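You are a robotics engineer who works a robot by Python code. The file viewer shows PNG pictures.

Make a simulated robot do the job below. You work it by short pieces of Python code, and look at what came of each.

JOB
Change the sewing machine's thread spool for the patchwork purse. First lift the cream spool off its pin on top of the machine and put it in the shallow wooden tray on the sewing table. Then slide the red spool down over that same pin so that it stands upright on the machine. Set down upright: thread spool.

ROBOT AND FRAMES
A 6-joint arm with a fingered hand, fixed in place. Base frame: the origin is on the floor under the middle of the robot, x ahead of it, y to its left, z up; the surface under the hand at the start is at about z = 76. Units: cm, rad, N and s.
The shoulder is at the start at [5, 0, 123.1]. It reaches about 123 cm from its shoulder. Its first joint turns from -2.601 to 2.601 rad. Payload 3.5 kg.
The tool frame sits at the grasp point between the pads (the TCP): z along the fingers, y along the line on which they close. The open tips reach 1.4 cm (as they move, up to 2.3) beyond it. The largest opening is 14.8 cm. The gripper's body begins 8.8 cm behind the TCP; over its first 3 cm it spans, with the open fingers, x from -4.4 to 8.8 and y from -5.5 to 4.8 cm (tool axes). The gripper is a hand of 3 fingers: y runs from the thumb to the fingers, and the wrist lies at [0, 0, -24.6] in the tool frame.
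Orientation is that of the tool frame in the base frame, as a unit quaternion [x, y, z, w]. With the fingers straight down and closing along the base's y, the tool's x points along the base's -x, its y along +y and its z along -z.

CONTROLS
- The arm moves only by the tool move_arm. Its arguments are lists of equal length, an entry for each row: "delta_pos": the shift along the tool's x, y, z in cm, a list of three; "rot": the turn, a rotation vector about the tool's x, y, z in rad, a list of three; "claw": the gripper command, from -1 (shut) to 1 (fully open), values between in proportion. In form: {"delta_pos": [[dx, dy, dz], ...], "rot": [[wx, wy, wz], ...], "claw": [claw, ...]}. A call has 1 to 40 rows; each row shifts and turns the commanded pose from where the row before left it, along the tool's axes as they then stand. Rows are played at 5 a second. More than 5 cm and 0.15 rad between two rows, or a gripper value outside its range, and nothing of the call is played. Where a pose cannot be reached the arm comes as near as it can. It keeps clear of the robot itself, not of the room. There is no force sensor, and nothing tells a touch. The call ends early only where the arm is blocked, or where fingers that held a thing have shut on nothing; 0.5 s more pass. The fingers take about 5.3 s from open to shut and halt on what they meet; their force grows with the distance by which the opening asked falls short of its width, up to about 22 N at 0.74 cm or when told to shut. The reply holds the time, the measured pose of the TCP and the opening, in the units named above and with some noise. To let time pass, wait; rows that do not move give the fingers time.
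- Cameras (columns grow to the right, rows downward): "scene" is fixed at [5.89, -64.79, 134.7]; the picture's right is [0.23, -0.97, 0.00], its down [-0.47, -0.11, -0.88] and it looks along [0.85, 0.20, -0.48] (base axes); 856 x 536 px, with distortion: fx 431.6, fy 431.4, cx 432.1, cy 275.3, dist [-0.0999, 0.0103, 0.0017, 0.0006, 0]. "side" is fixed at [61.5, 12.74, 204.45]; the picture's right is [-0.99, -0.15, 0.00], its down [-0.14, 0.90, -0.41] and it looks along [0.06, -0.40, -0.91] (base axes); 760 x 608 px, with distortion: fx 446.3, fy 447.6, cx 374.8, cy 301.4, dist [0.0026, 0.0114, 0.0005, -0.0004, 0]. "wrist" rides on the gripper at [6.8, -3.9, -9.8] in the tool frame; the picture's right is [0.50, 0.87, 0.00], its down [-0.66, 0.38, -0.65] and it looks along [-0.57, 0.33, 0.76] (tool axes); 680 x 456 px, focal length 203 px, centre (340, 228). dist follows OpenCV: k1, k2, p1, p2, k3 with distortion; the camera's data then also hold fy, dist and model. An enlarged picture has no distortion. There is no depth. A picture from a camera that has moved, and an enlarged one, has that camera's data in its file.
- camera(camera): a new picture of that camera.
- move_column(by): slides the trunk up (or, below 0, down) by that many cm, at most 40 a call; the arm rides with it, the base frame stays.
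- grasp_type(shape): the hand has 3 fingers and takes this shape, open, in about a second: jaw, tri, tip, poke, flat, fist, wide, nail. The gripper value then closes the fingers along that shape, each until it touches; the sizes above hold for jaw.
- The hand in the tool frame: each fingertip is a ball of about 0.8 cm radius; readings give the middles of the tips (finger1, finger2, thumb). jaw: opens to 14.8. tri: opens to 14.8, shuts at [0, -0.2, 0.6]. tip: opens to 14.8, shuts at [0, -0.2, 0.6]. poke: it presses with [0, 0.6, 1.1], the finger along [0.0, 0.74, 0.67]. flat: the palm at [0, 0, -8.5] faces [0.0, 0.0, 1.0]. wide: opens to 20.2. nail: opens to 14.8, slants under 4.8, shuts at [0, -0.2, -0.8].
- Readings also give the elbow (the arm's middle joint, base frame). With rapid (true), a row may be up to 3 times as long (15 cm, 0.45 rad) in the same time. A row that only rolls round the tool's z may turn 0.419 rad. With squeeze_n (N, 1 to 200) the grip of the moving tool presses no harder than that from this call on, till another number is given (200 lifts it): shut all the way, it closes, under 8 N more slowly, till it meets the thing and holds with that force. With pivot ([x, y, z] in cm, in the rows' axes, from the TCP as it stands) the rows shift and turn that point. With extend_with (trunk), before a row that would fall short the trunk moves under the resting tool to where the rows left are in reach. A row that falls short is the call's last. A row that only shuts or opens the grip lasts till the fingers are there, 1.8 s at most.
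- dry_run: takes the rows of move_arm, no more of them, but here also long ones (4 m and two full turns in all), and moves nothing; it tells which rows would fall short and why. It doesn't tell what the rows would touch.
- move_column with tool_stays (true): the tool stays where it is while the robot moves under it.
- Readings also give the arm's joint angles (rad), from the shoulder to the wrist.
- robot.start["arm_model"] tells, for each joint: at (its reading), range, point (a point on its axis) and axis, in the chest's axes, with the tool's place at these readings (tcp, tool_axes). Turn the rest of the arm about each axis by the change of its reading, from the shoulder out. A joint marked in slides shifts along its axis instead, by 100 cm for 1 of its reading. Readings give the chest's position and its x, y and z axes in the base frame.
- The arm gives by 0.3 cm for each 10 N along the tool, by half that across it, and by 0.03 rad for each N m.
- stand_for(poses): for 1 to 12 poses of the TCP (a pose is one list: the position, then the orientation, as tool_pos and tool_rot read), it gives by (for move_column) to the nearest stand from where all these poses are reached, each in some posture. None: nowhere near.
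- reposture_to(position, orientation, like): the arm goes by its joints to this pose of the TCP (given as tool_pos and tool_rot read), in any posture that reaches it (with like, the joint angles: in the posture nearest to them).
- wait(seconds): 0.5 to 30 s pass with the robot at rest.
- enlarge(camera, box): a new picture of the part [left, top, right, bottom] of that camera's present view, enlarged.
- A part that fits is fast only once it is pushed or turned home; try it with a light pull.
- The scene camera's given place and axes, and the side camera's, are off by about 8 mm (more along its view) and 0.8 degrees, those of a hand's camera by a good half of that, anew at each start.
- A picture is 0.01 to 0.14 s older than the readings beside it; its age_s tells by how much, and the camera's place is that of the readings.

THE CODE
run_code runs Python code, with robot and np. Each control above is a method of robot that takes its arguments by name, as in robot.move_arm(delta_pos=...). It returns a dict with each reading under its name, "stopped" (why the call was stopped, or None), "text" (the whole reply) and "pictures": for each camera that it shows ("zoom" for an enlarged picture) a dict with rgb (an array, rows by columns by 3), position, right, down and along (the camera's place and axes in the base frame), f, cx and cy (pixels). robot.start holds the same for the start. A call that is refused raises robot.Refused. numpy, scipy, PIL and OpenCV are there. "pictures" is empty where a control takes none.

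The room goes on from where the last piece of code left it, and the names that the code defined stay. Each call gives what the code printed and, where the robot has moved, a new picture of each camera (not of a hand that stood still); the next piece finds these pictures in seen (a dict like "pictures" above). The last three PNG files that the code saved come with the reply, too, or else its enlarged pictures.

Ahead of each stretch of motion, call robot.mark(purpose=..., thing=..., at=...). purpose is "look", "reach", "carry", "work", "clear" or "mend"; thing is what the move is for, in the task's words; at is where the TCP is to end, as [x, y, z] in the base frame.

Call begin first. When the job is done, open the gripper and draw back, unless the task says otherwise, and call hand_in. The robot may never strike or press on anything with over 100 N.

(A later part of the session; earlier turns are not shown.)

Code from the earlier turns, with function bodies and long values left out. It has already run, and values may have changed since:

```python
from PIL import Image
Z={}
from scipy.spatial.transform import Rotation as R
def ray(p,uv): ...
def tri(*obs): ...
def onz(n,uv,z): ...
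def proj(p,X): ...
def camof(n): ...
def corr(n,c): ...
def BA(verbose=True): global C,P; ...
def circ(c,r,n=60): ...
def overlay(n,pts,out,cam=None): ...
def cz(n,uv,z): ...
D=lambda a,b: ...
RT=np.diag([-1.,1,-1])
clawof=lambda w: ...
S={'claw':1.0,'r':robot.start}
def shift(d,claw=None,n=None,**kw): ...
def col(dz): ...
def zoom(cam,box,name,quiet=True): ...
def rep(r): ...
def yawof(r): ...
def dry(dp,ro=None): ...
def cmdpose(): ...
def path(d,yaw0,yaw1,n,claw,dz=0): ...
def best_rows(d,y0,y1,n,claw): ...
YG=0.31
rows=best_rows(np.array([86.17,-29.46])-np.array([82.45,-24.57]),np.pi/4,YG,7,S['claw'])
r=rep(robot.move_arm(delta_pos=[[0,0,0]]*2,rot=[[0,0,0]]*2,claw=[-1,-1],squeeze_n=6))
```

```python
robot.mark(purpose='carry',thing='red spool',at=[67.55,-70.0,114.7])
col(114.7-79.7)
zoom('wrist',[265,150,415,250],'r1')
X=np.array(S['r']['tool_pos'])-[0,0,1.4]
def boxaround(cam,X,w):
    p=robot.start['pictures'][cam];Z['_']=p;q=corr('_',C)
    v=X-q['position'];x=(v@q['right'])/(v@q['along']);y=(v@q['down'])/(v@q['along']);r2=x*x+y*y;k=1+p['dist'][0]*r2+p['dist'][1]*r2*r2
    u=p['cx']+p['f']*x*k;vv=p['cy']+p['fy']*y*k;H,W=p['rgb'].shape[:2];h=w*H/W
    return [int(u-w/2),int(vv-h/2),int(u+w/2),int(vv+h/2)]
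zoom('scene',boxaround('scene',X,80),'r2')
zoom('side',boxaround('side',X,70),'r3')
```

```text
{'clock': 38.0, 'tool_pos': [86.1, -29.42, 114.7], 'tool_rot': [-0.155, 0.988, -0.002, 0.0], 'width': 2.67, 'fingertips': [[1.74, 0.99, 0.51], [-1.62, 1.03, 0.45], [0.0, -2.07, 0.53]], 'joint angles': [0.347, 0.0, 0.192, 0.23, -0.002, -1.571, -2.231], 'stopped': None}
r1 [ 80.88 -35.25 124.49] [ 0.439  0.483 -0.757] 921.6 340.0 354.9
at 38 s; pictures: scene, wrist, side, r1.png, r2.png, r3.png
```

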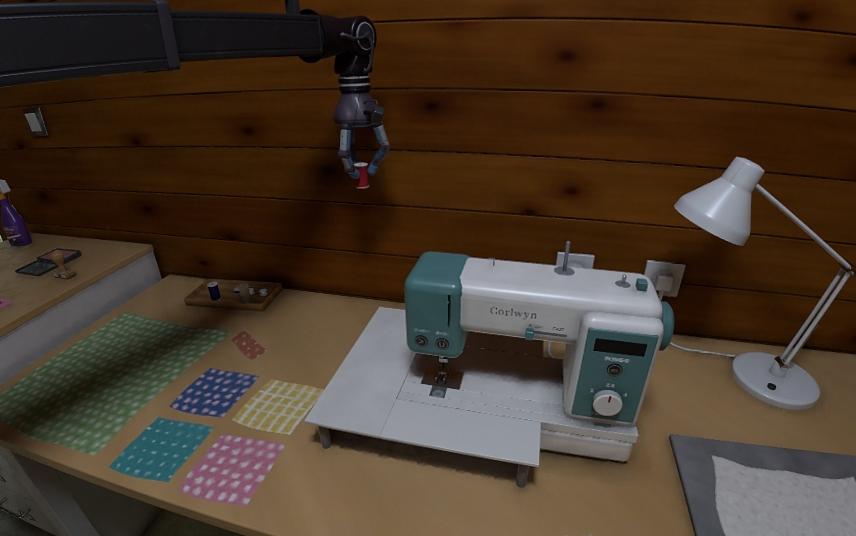

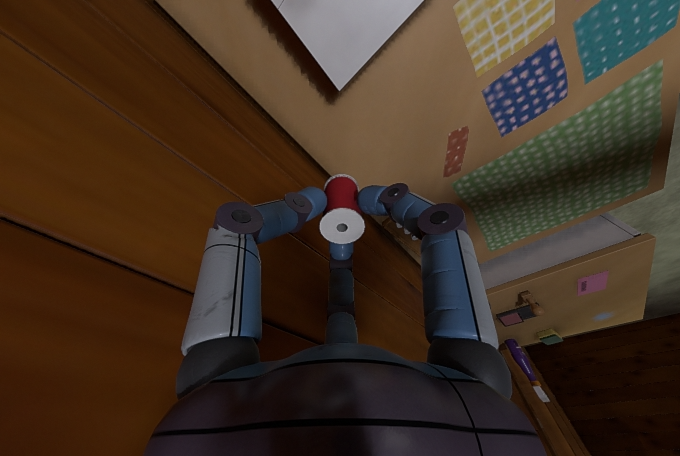

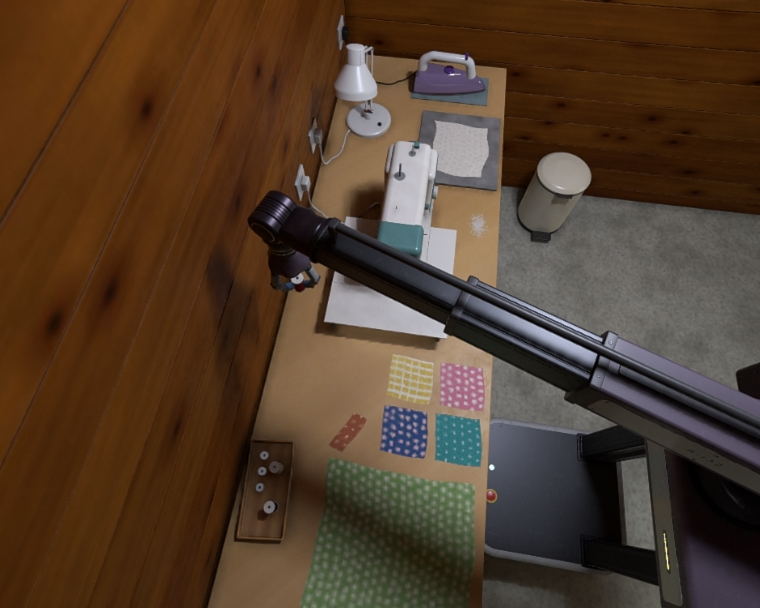

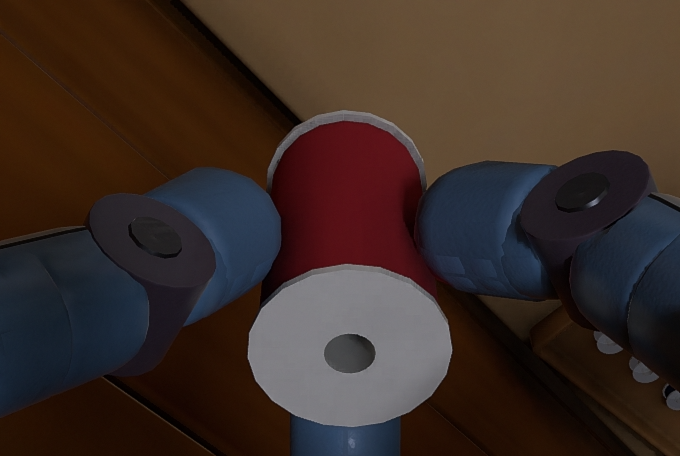

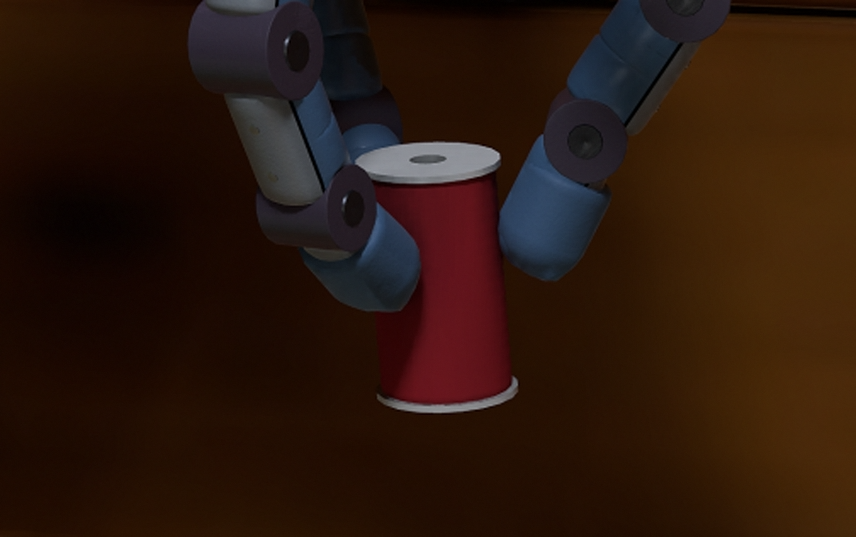

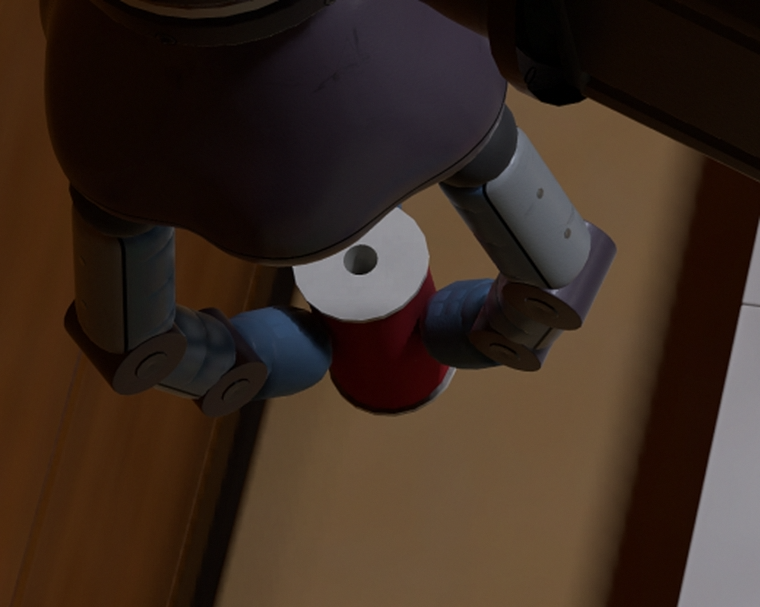

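```python
c,M=cmdpose();ft=np.mean(S['r']['fingertips'],0);c=c-M@ft;print(c,R.from_matrix(M@RT.T).as_rotvec().tolist())
yc=R.from_matrix(M@RT.T).as_rotvec()[2]
rows=best_rows(np.array([67.54,-70.0])-c[:2],yc,0,18,-1)
r=rep(robot.move_arm(**rows))
print(dry([[0,0,0]]),yawof(r))
zoom('wrist',[265,150,415,250],'s1')
zoom('scene',[520,190,620,285],'s2')
zoom('side',[360,125,445,193],'s3')
```

```text
[ 86.061 -29.405 114.697] [0.0, 0.0, 0.31017280864941343]
dz ok [-0.3  -0.25 -0.2  -0.15 -0.1  -0.05 -0.    0.05]
{'clock': 42.2, 'tool_pos': [67.66, -70.02, 114.66], 'tool_rot': [-0.003, 1.0, -0.001, -0.001], 'width': 2.68, 'fingertips': [[1.74, 0.99, 0.51], [-1.71, 1.01, 0.53], [0.0, -2.07, 0.53]], 'joint angles': [0.84, 0.0, 0.232, 0.267, -0.002, -1.571, -2.416], 'stopped': None}
(array([ 67.567, -70.   , 114.067]), 'every row is in reach') [-0.002  0.002  0.006]
s1 [ 60.89 -73.9  124.39] [ 0.563  0.329 -0.758] 921.6 340.0 354.9
at 42 s; pictures: scene, wrist, side, s1.png, s2.png, s3.png
```

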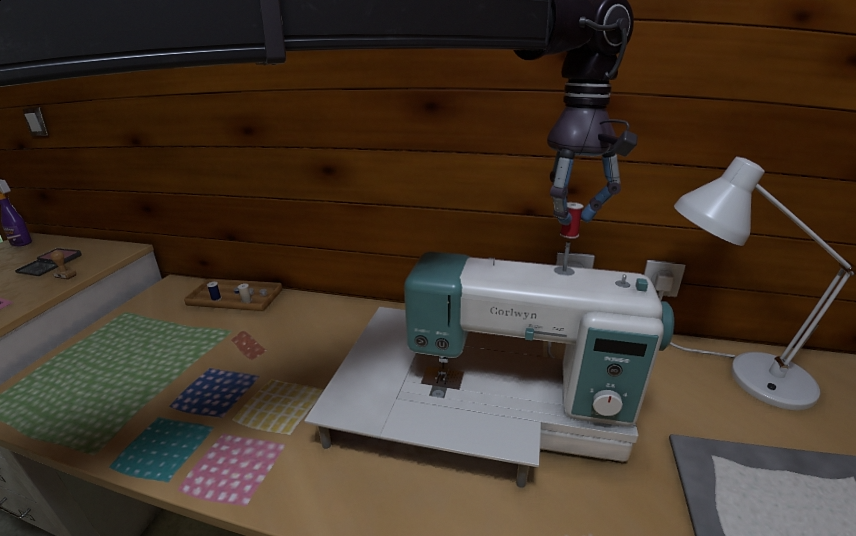

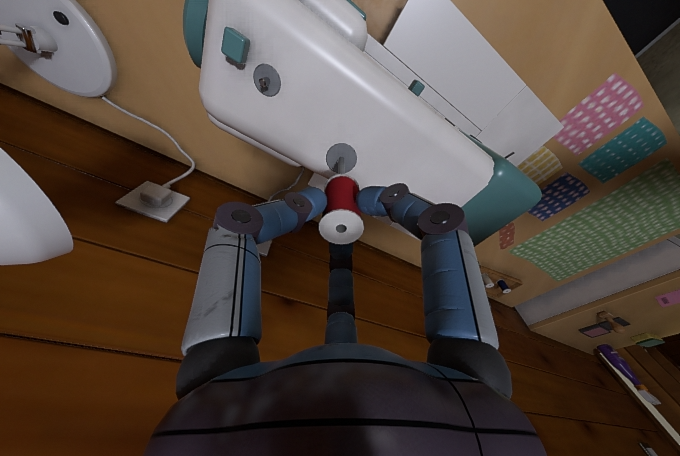

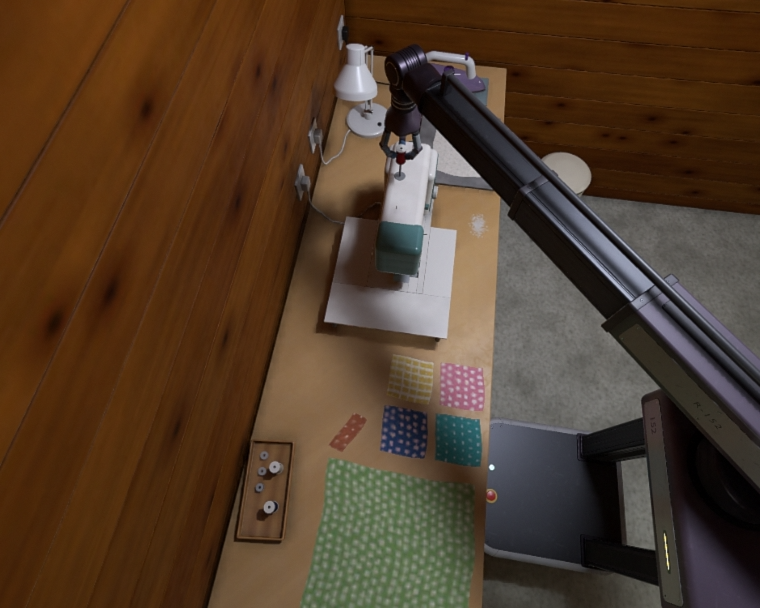

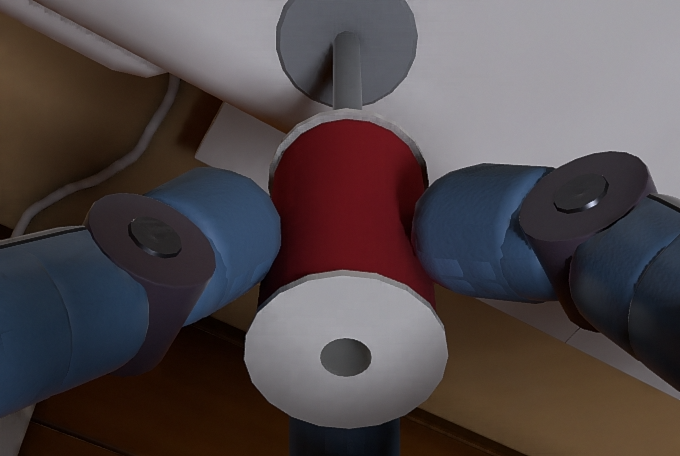

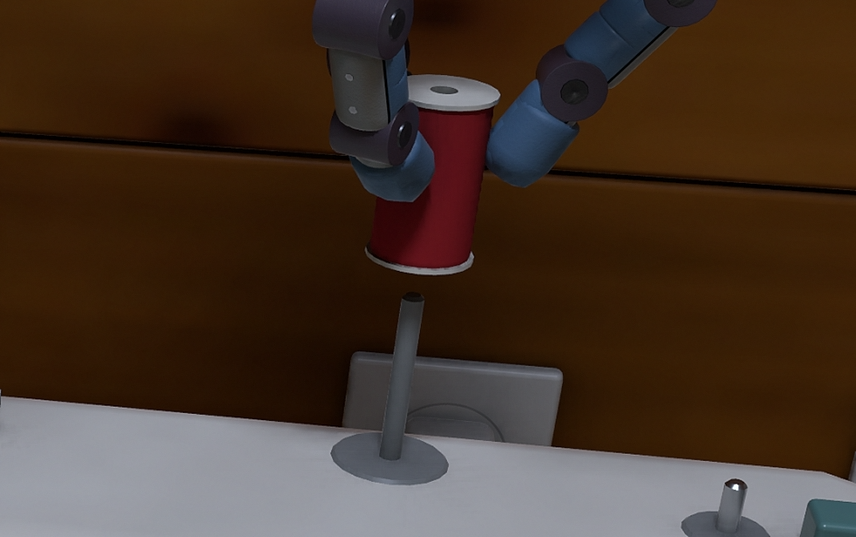

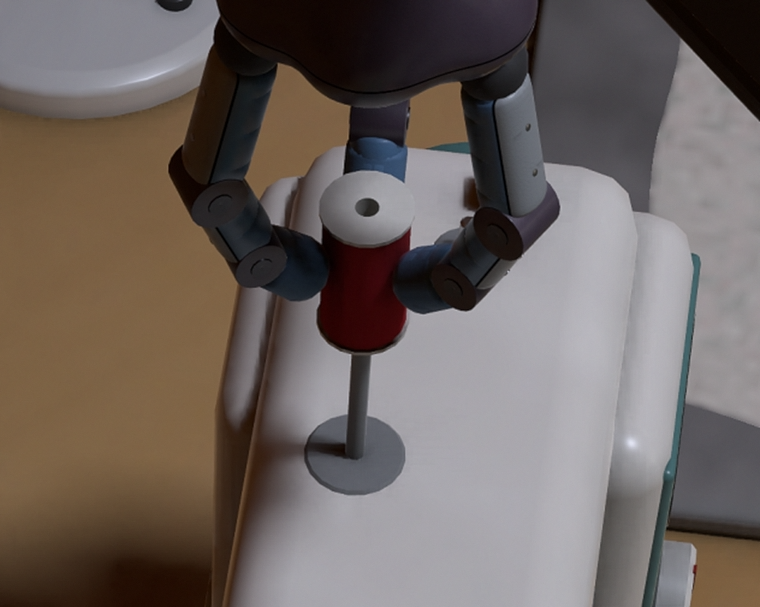

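```python
def tric(*obs):
    A=np.zeros((3,3));b=np.zeros(3);rs=[]
    for n,uv in obs:
        o,d=ray(corr(n,C),uv);M=np.eye(3)-np.outer(d,d);A+=M;b+=M@o;rs.append((o,M))
    x=np.linalg.solve(A,b)
    return x,[round(float(np.linalg.norm(M@(x-o))),3) for o,M in rs]
print('pbase',tric(('s2',(390,456.5)),('s3',(355,452))))
print('ptop',tric(('i2',(413.5,294)),('i3',(362,343))))
print('cream top0',tric(('a1',(410,171)),('b1',(317,262))))
print('red top',tric(('s2',(444.5,90)),('s3',(367,207))))
print('red bot',tric(('s2',(419.5,254)),('s3',(362.5,316))))
def crop(n,box,k,out):
    im=Image.fromarray(Z[n]['rgb']).crop(box);im=im.resize((im.width*k,im.height*k),Image.BICUBIC)
    a=np.clip((np.array(im)/255.)**.7*255,0,255).astype(np.uint8);Image.fromarray(a).save(out+'.png')
crop('s2',(340,60,520,320),4,'t2');crop('s3',(290,160,440,380),4,'t3')
```

```text
pbase (array([ 67.592, -69.923, 105.116]), [0.008, 0.008])
ptop (array([ 67.59 , -69.924, 110.058]), [0.009, 0.009])
cream top0 (array([ 67.586, -69.928, 109.724]), [0.009, 0.009])
red top (array([ 67.702, -69.95 , 115.747]), [0.004, 0.004])
red bot (array([ 67.627, -69.934, 111.21 ]), [0.013, 0.013])
at 42 s; pictures: t2.png, t3.png
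```

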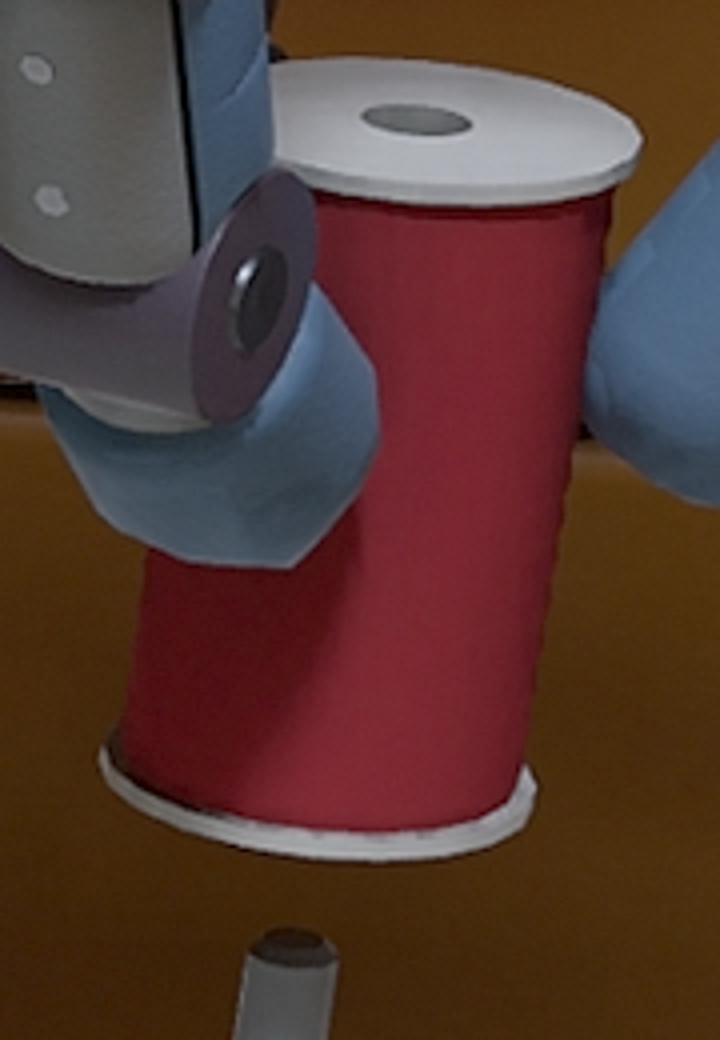

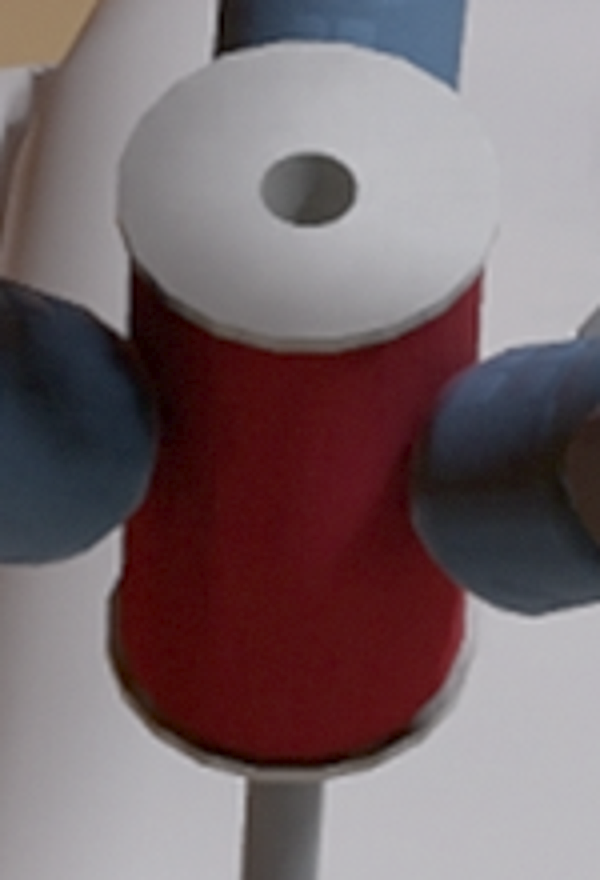

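```python
robot.mark(purpose='carry',thing='red spool',at=[67.6,-70.0,108.7])
col(-2.4)
zoom('wrist',[265,150,415,250],'u1')
zoom('scene',[520,190,620,285],'u2')
zoom('side',[360,125,445,193],'u3')
```

```text
{'clock': 43.2, 'tool_pos': [67.7, -70.08, 112.36], 'tool_rot': [-0.003, 1.0, -0.001, -0.001], 'width': 2.68, 'fingertips': [[1.74, 0.99, 0.51], [-1.71, 1.01, 0.53], [0.0, -2.07, 0.53]], 'joint angles': [0.84, 0.0, 0.232, 0.267, -0.003, -1.571, -2.416], 'stopped': None}
u1 [ 60.85 -74.02 122.1 ] [ 0.564  0.327 -0.758] 921.6 340.0 354.9
at 43 s; pictures: scene, wrist, side, u1.png, u2.png, u3.png
```

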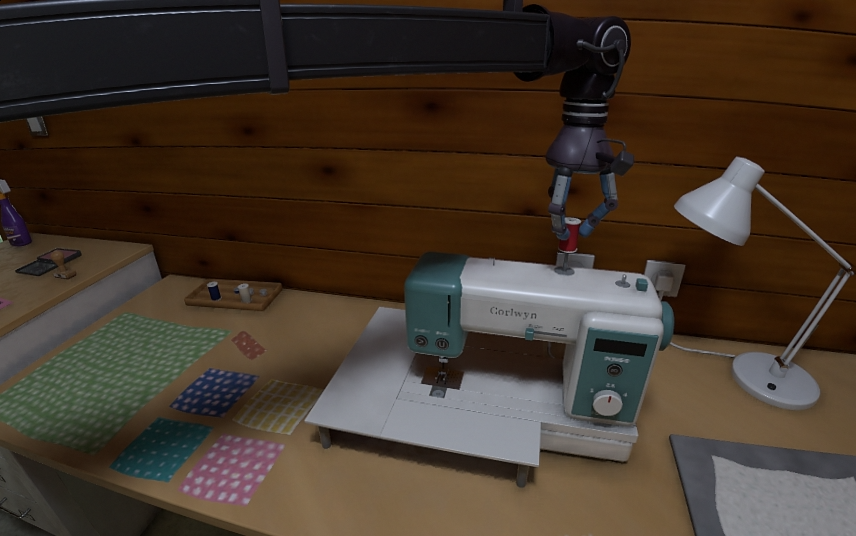

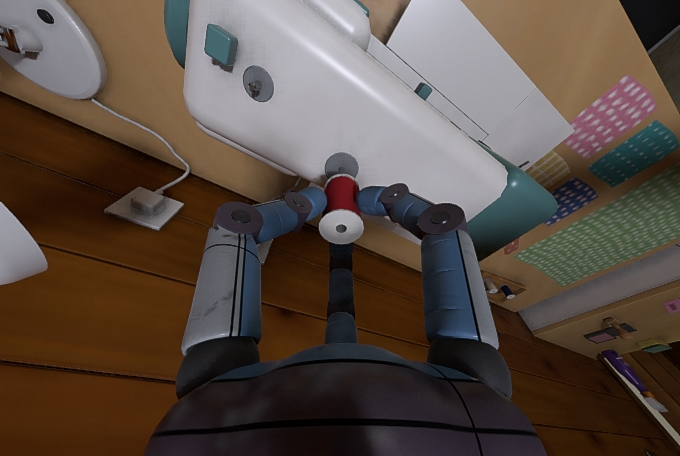

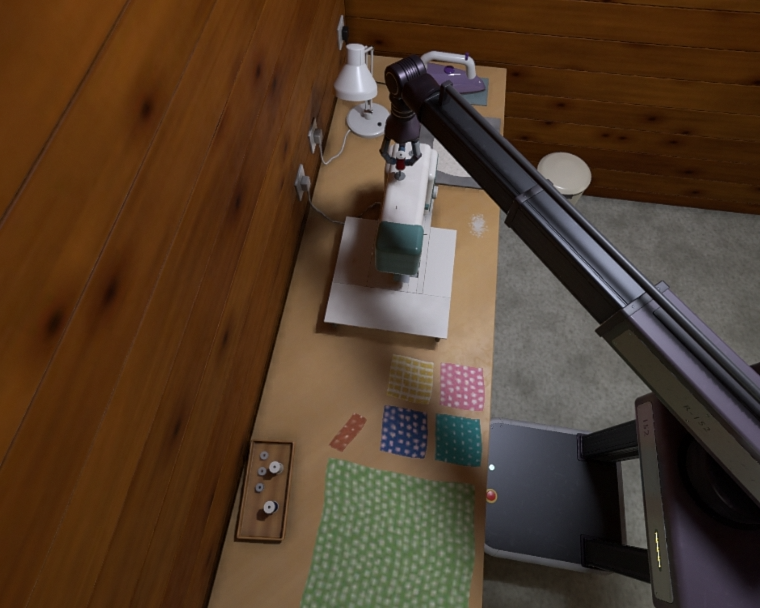

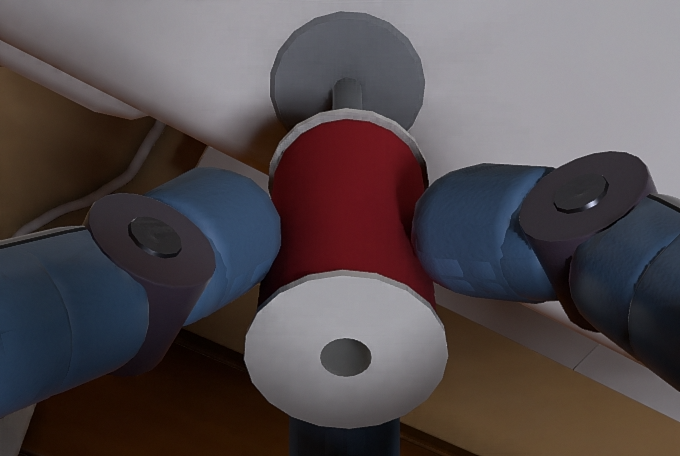

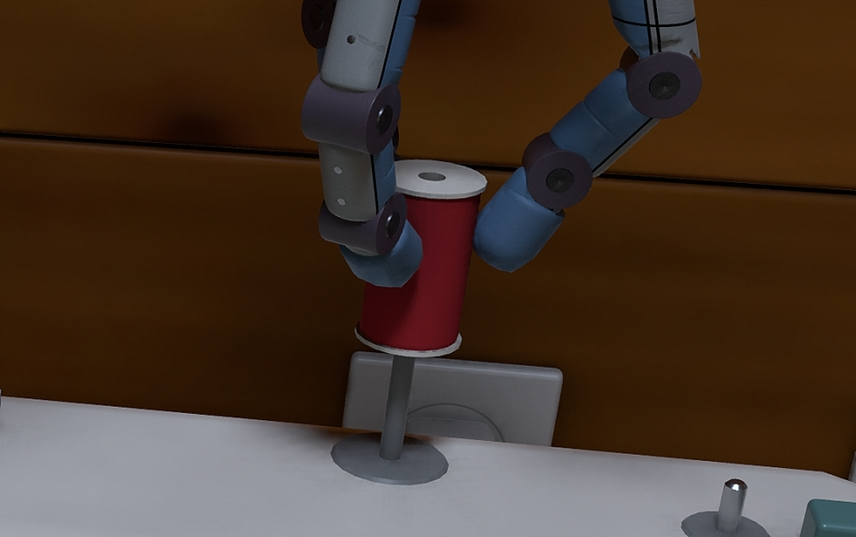

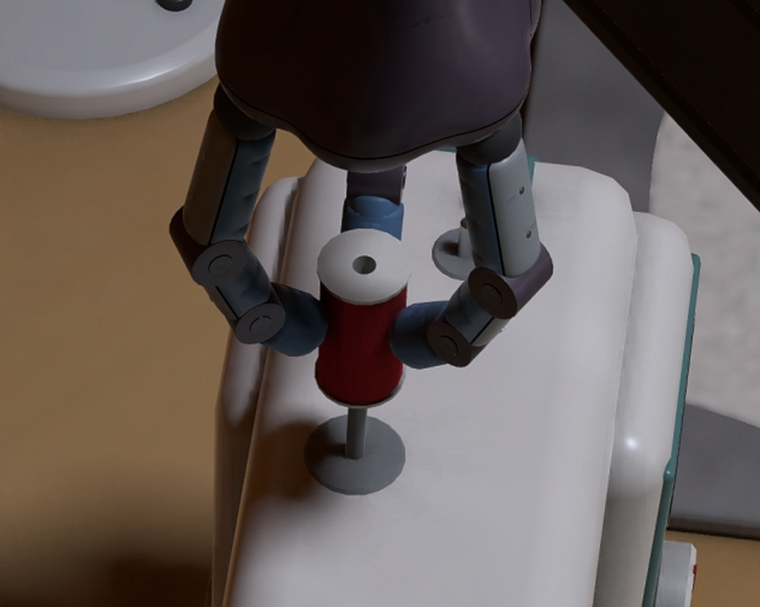

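```python
t=tric(('u2',(432,176.5)),('u3',(364.5,264.5)))[0];print(t)
col(109.72-t[2])
zoom('wrist',[265,150,415,250],'v1')
zoom('scene',[520,220,620,295],'v2')
zoom('side',[365,135,450,203],'v3')
```

```text
[ 67.669 -69.956 113.386]
{'clock': 44.3, 'tool_pos': [67.48, -70.03, 108.7], 'tool_rot': [-0.003, 1.0, -0.001, -0.001], 'width': 2.68, 'fingertips': [[1.74, 0.99, 0.51], [-1.76, 0.85, 0.49], [0.0, -2.07, 0.53]], 'joint angles': [0.841, 0.0, 0.234, 0.267, -0.003, -1.571, -2.416], 'stopped': None}
v1 [ 60.97 -73.91 118.45] [ 0.563  0.329 -0.758] 921.6 340.0 354.9
at 44 s; pictures: scene, wrist, side, v1.png, v2.png, v3.png
```

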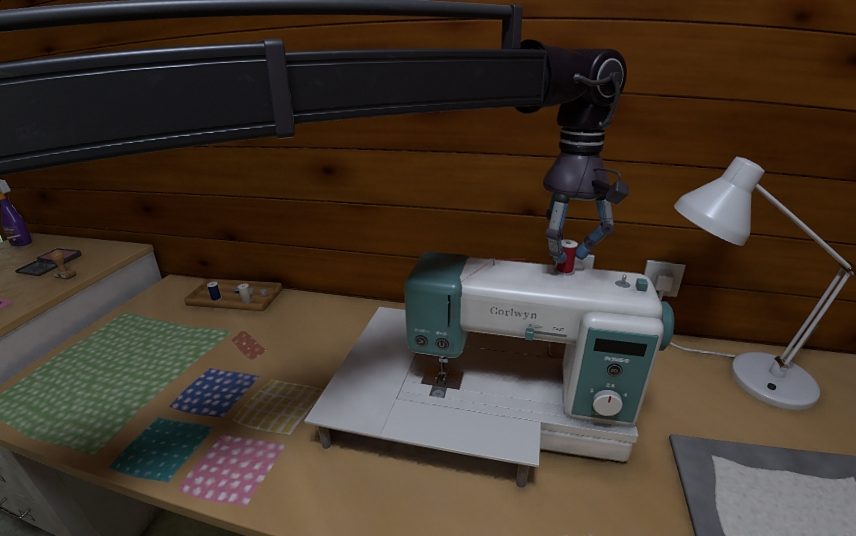

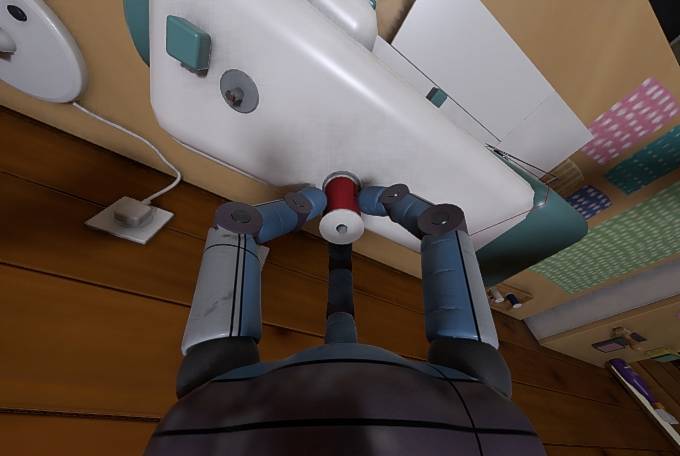

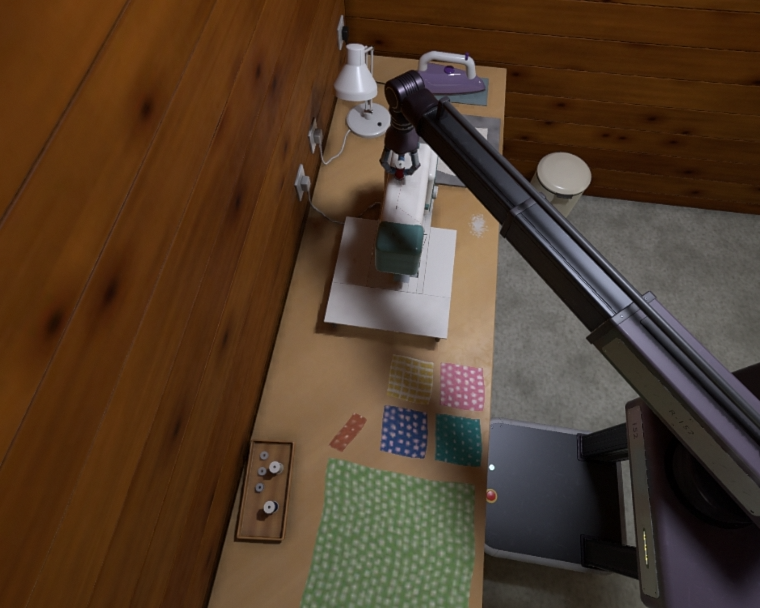

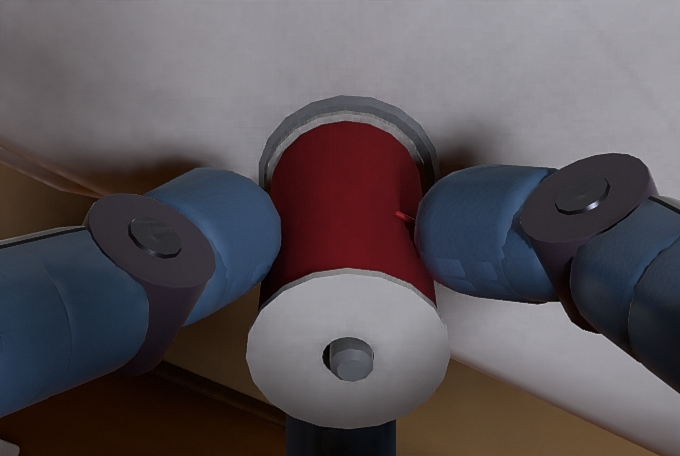

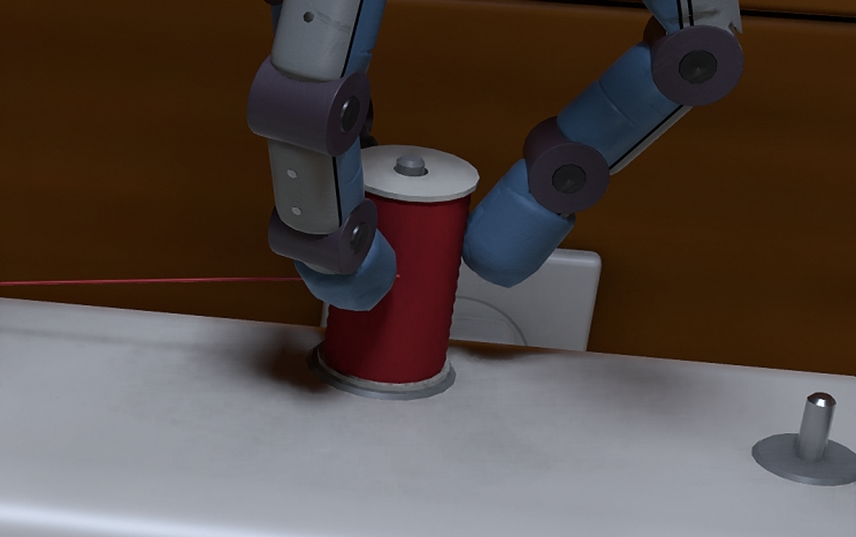

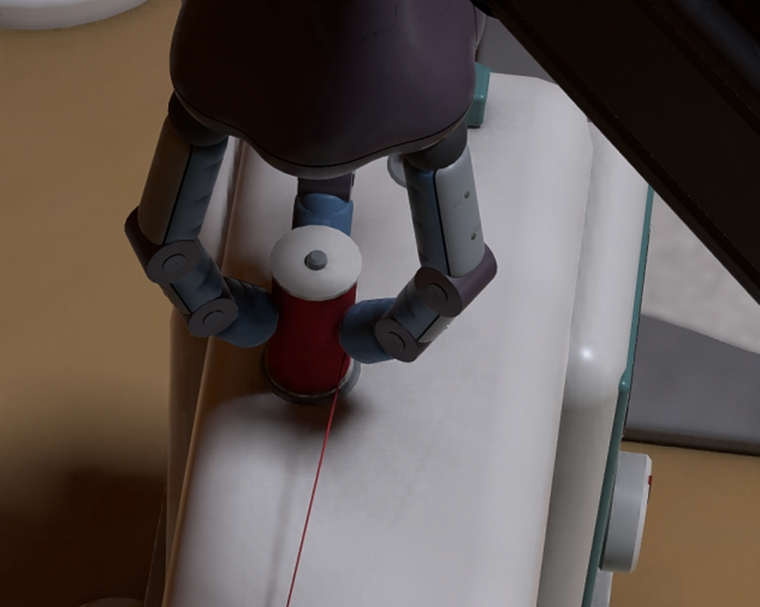

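```python
robot.mark(purpose='clear',thing='red spool',at=[67.6,-70.0,119.7])
S['claw']=clawof(7.0)
rep(robot.move_arm(delta_pos=[[0,0,0]],rot=[[0,0,0]],claw=[S['claw']]))
if S['r']['width']>5:
    col(11.0)
zoom('scene',[520,220,620,295],'w1')
zoom('scene',[175,260,295,325],'w2')
zoom('scene',[395,210,685,392],'w3')
```

```text
{'clock': 45.8, 'tool_pos': [67.49, -70.05, 108.68], 'tool_rot': [-0.003, 1.0, -0.001, -0.001], 'width': 6.99, 'fingertips': [[3.62, 2.13, 0.58], [-3.72, 2.15, 0.64], [0.01, -4.22, 0.61]], 'joint angles': [0.841, 0.0, 0.232, 0.267, -0.003, -1.571, -2.416], 'stopped': None}
{'clock': 47.5, 'tool_pos': [67.6, -70.02, 119.78], 'tool_rot': [-0.003, 1.0, -0.001, -0.001], 'width': 7.0, 'fingertips': [[3.62, 2.13, 0.58], [-3.72, 2.15, 0.64], [0.01, -4.22, 0.61]], 'joint angles': [0.84, 0.0, 0.232, 0.267, -0.003, -1.571, -2.416], 'stopped': None}
at 48 s; pictures: scene, wrist, side, w1.png, w2.png, w3.png
```

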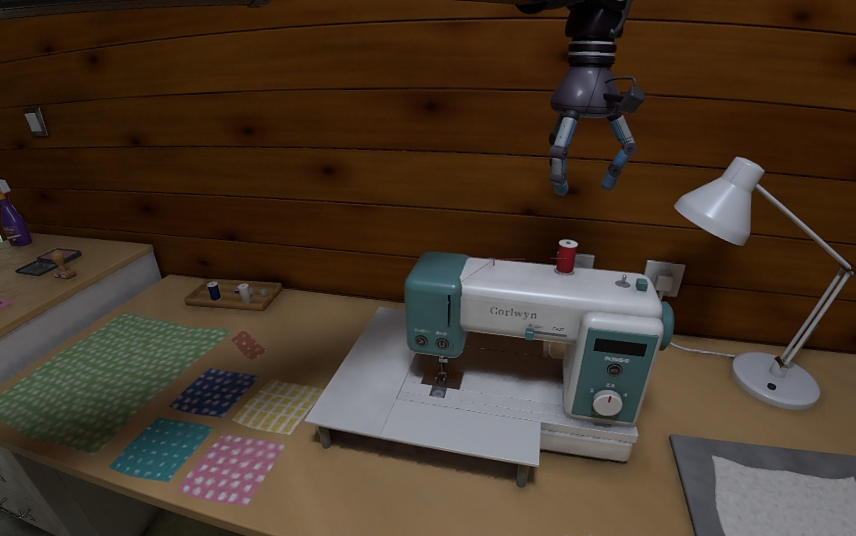

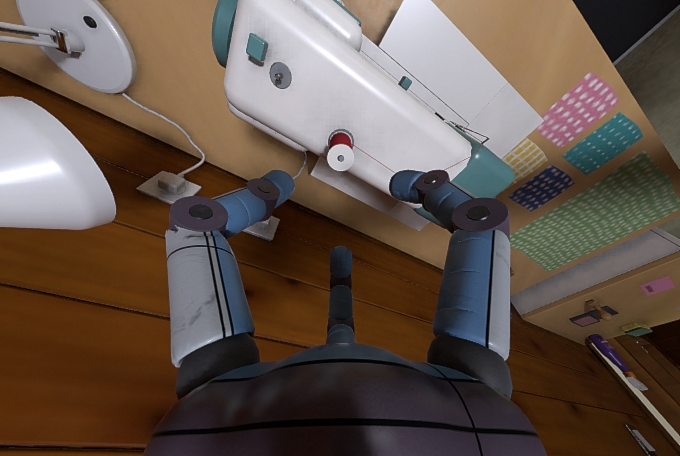

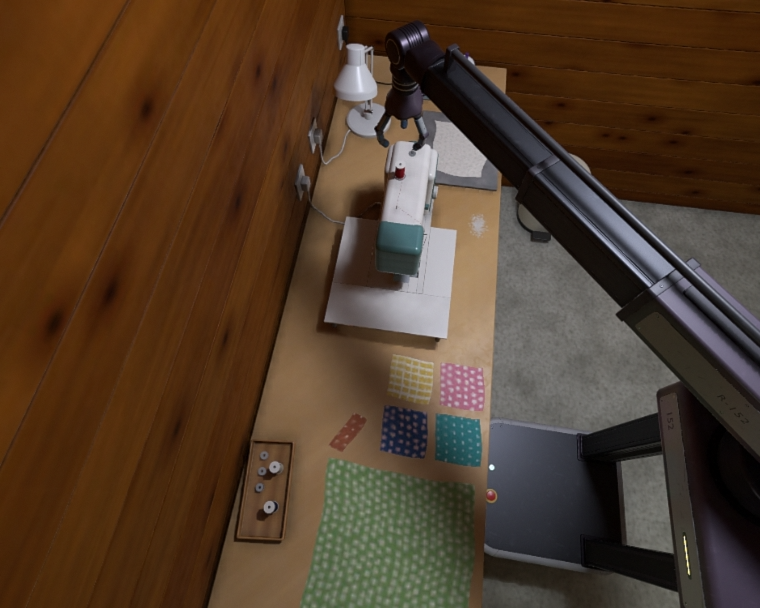

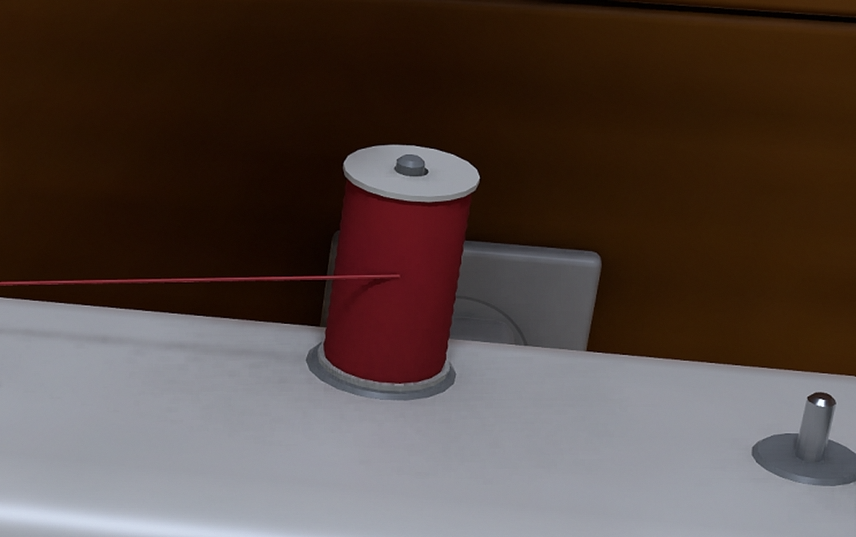

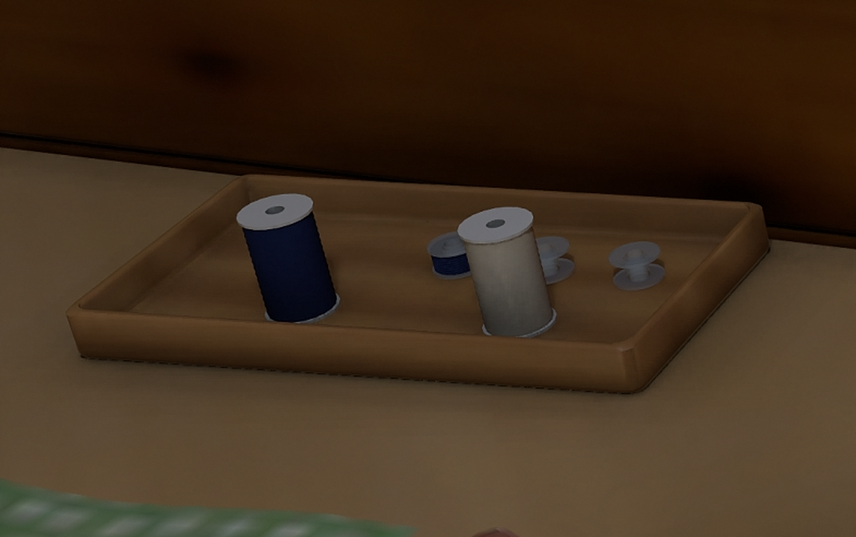

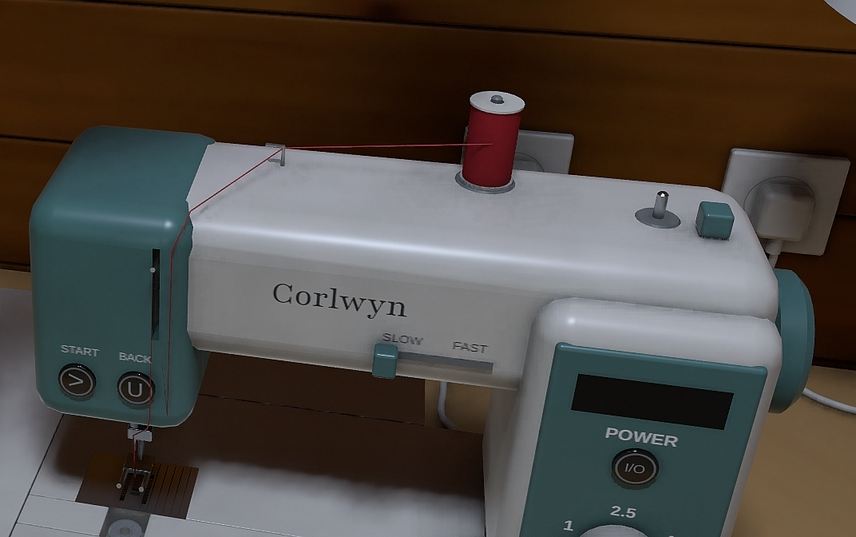

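Request:
hand_in()

```text
Handed in.
```

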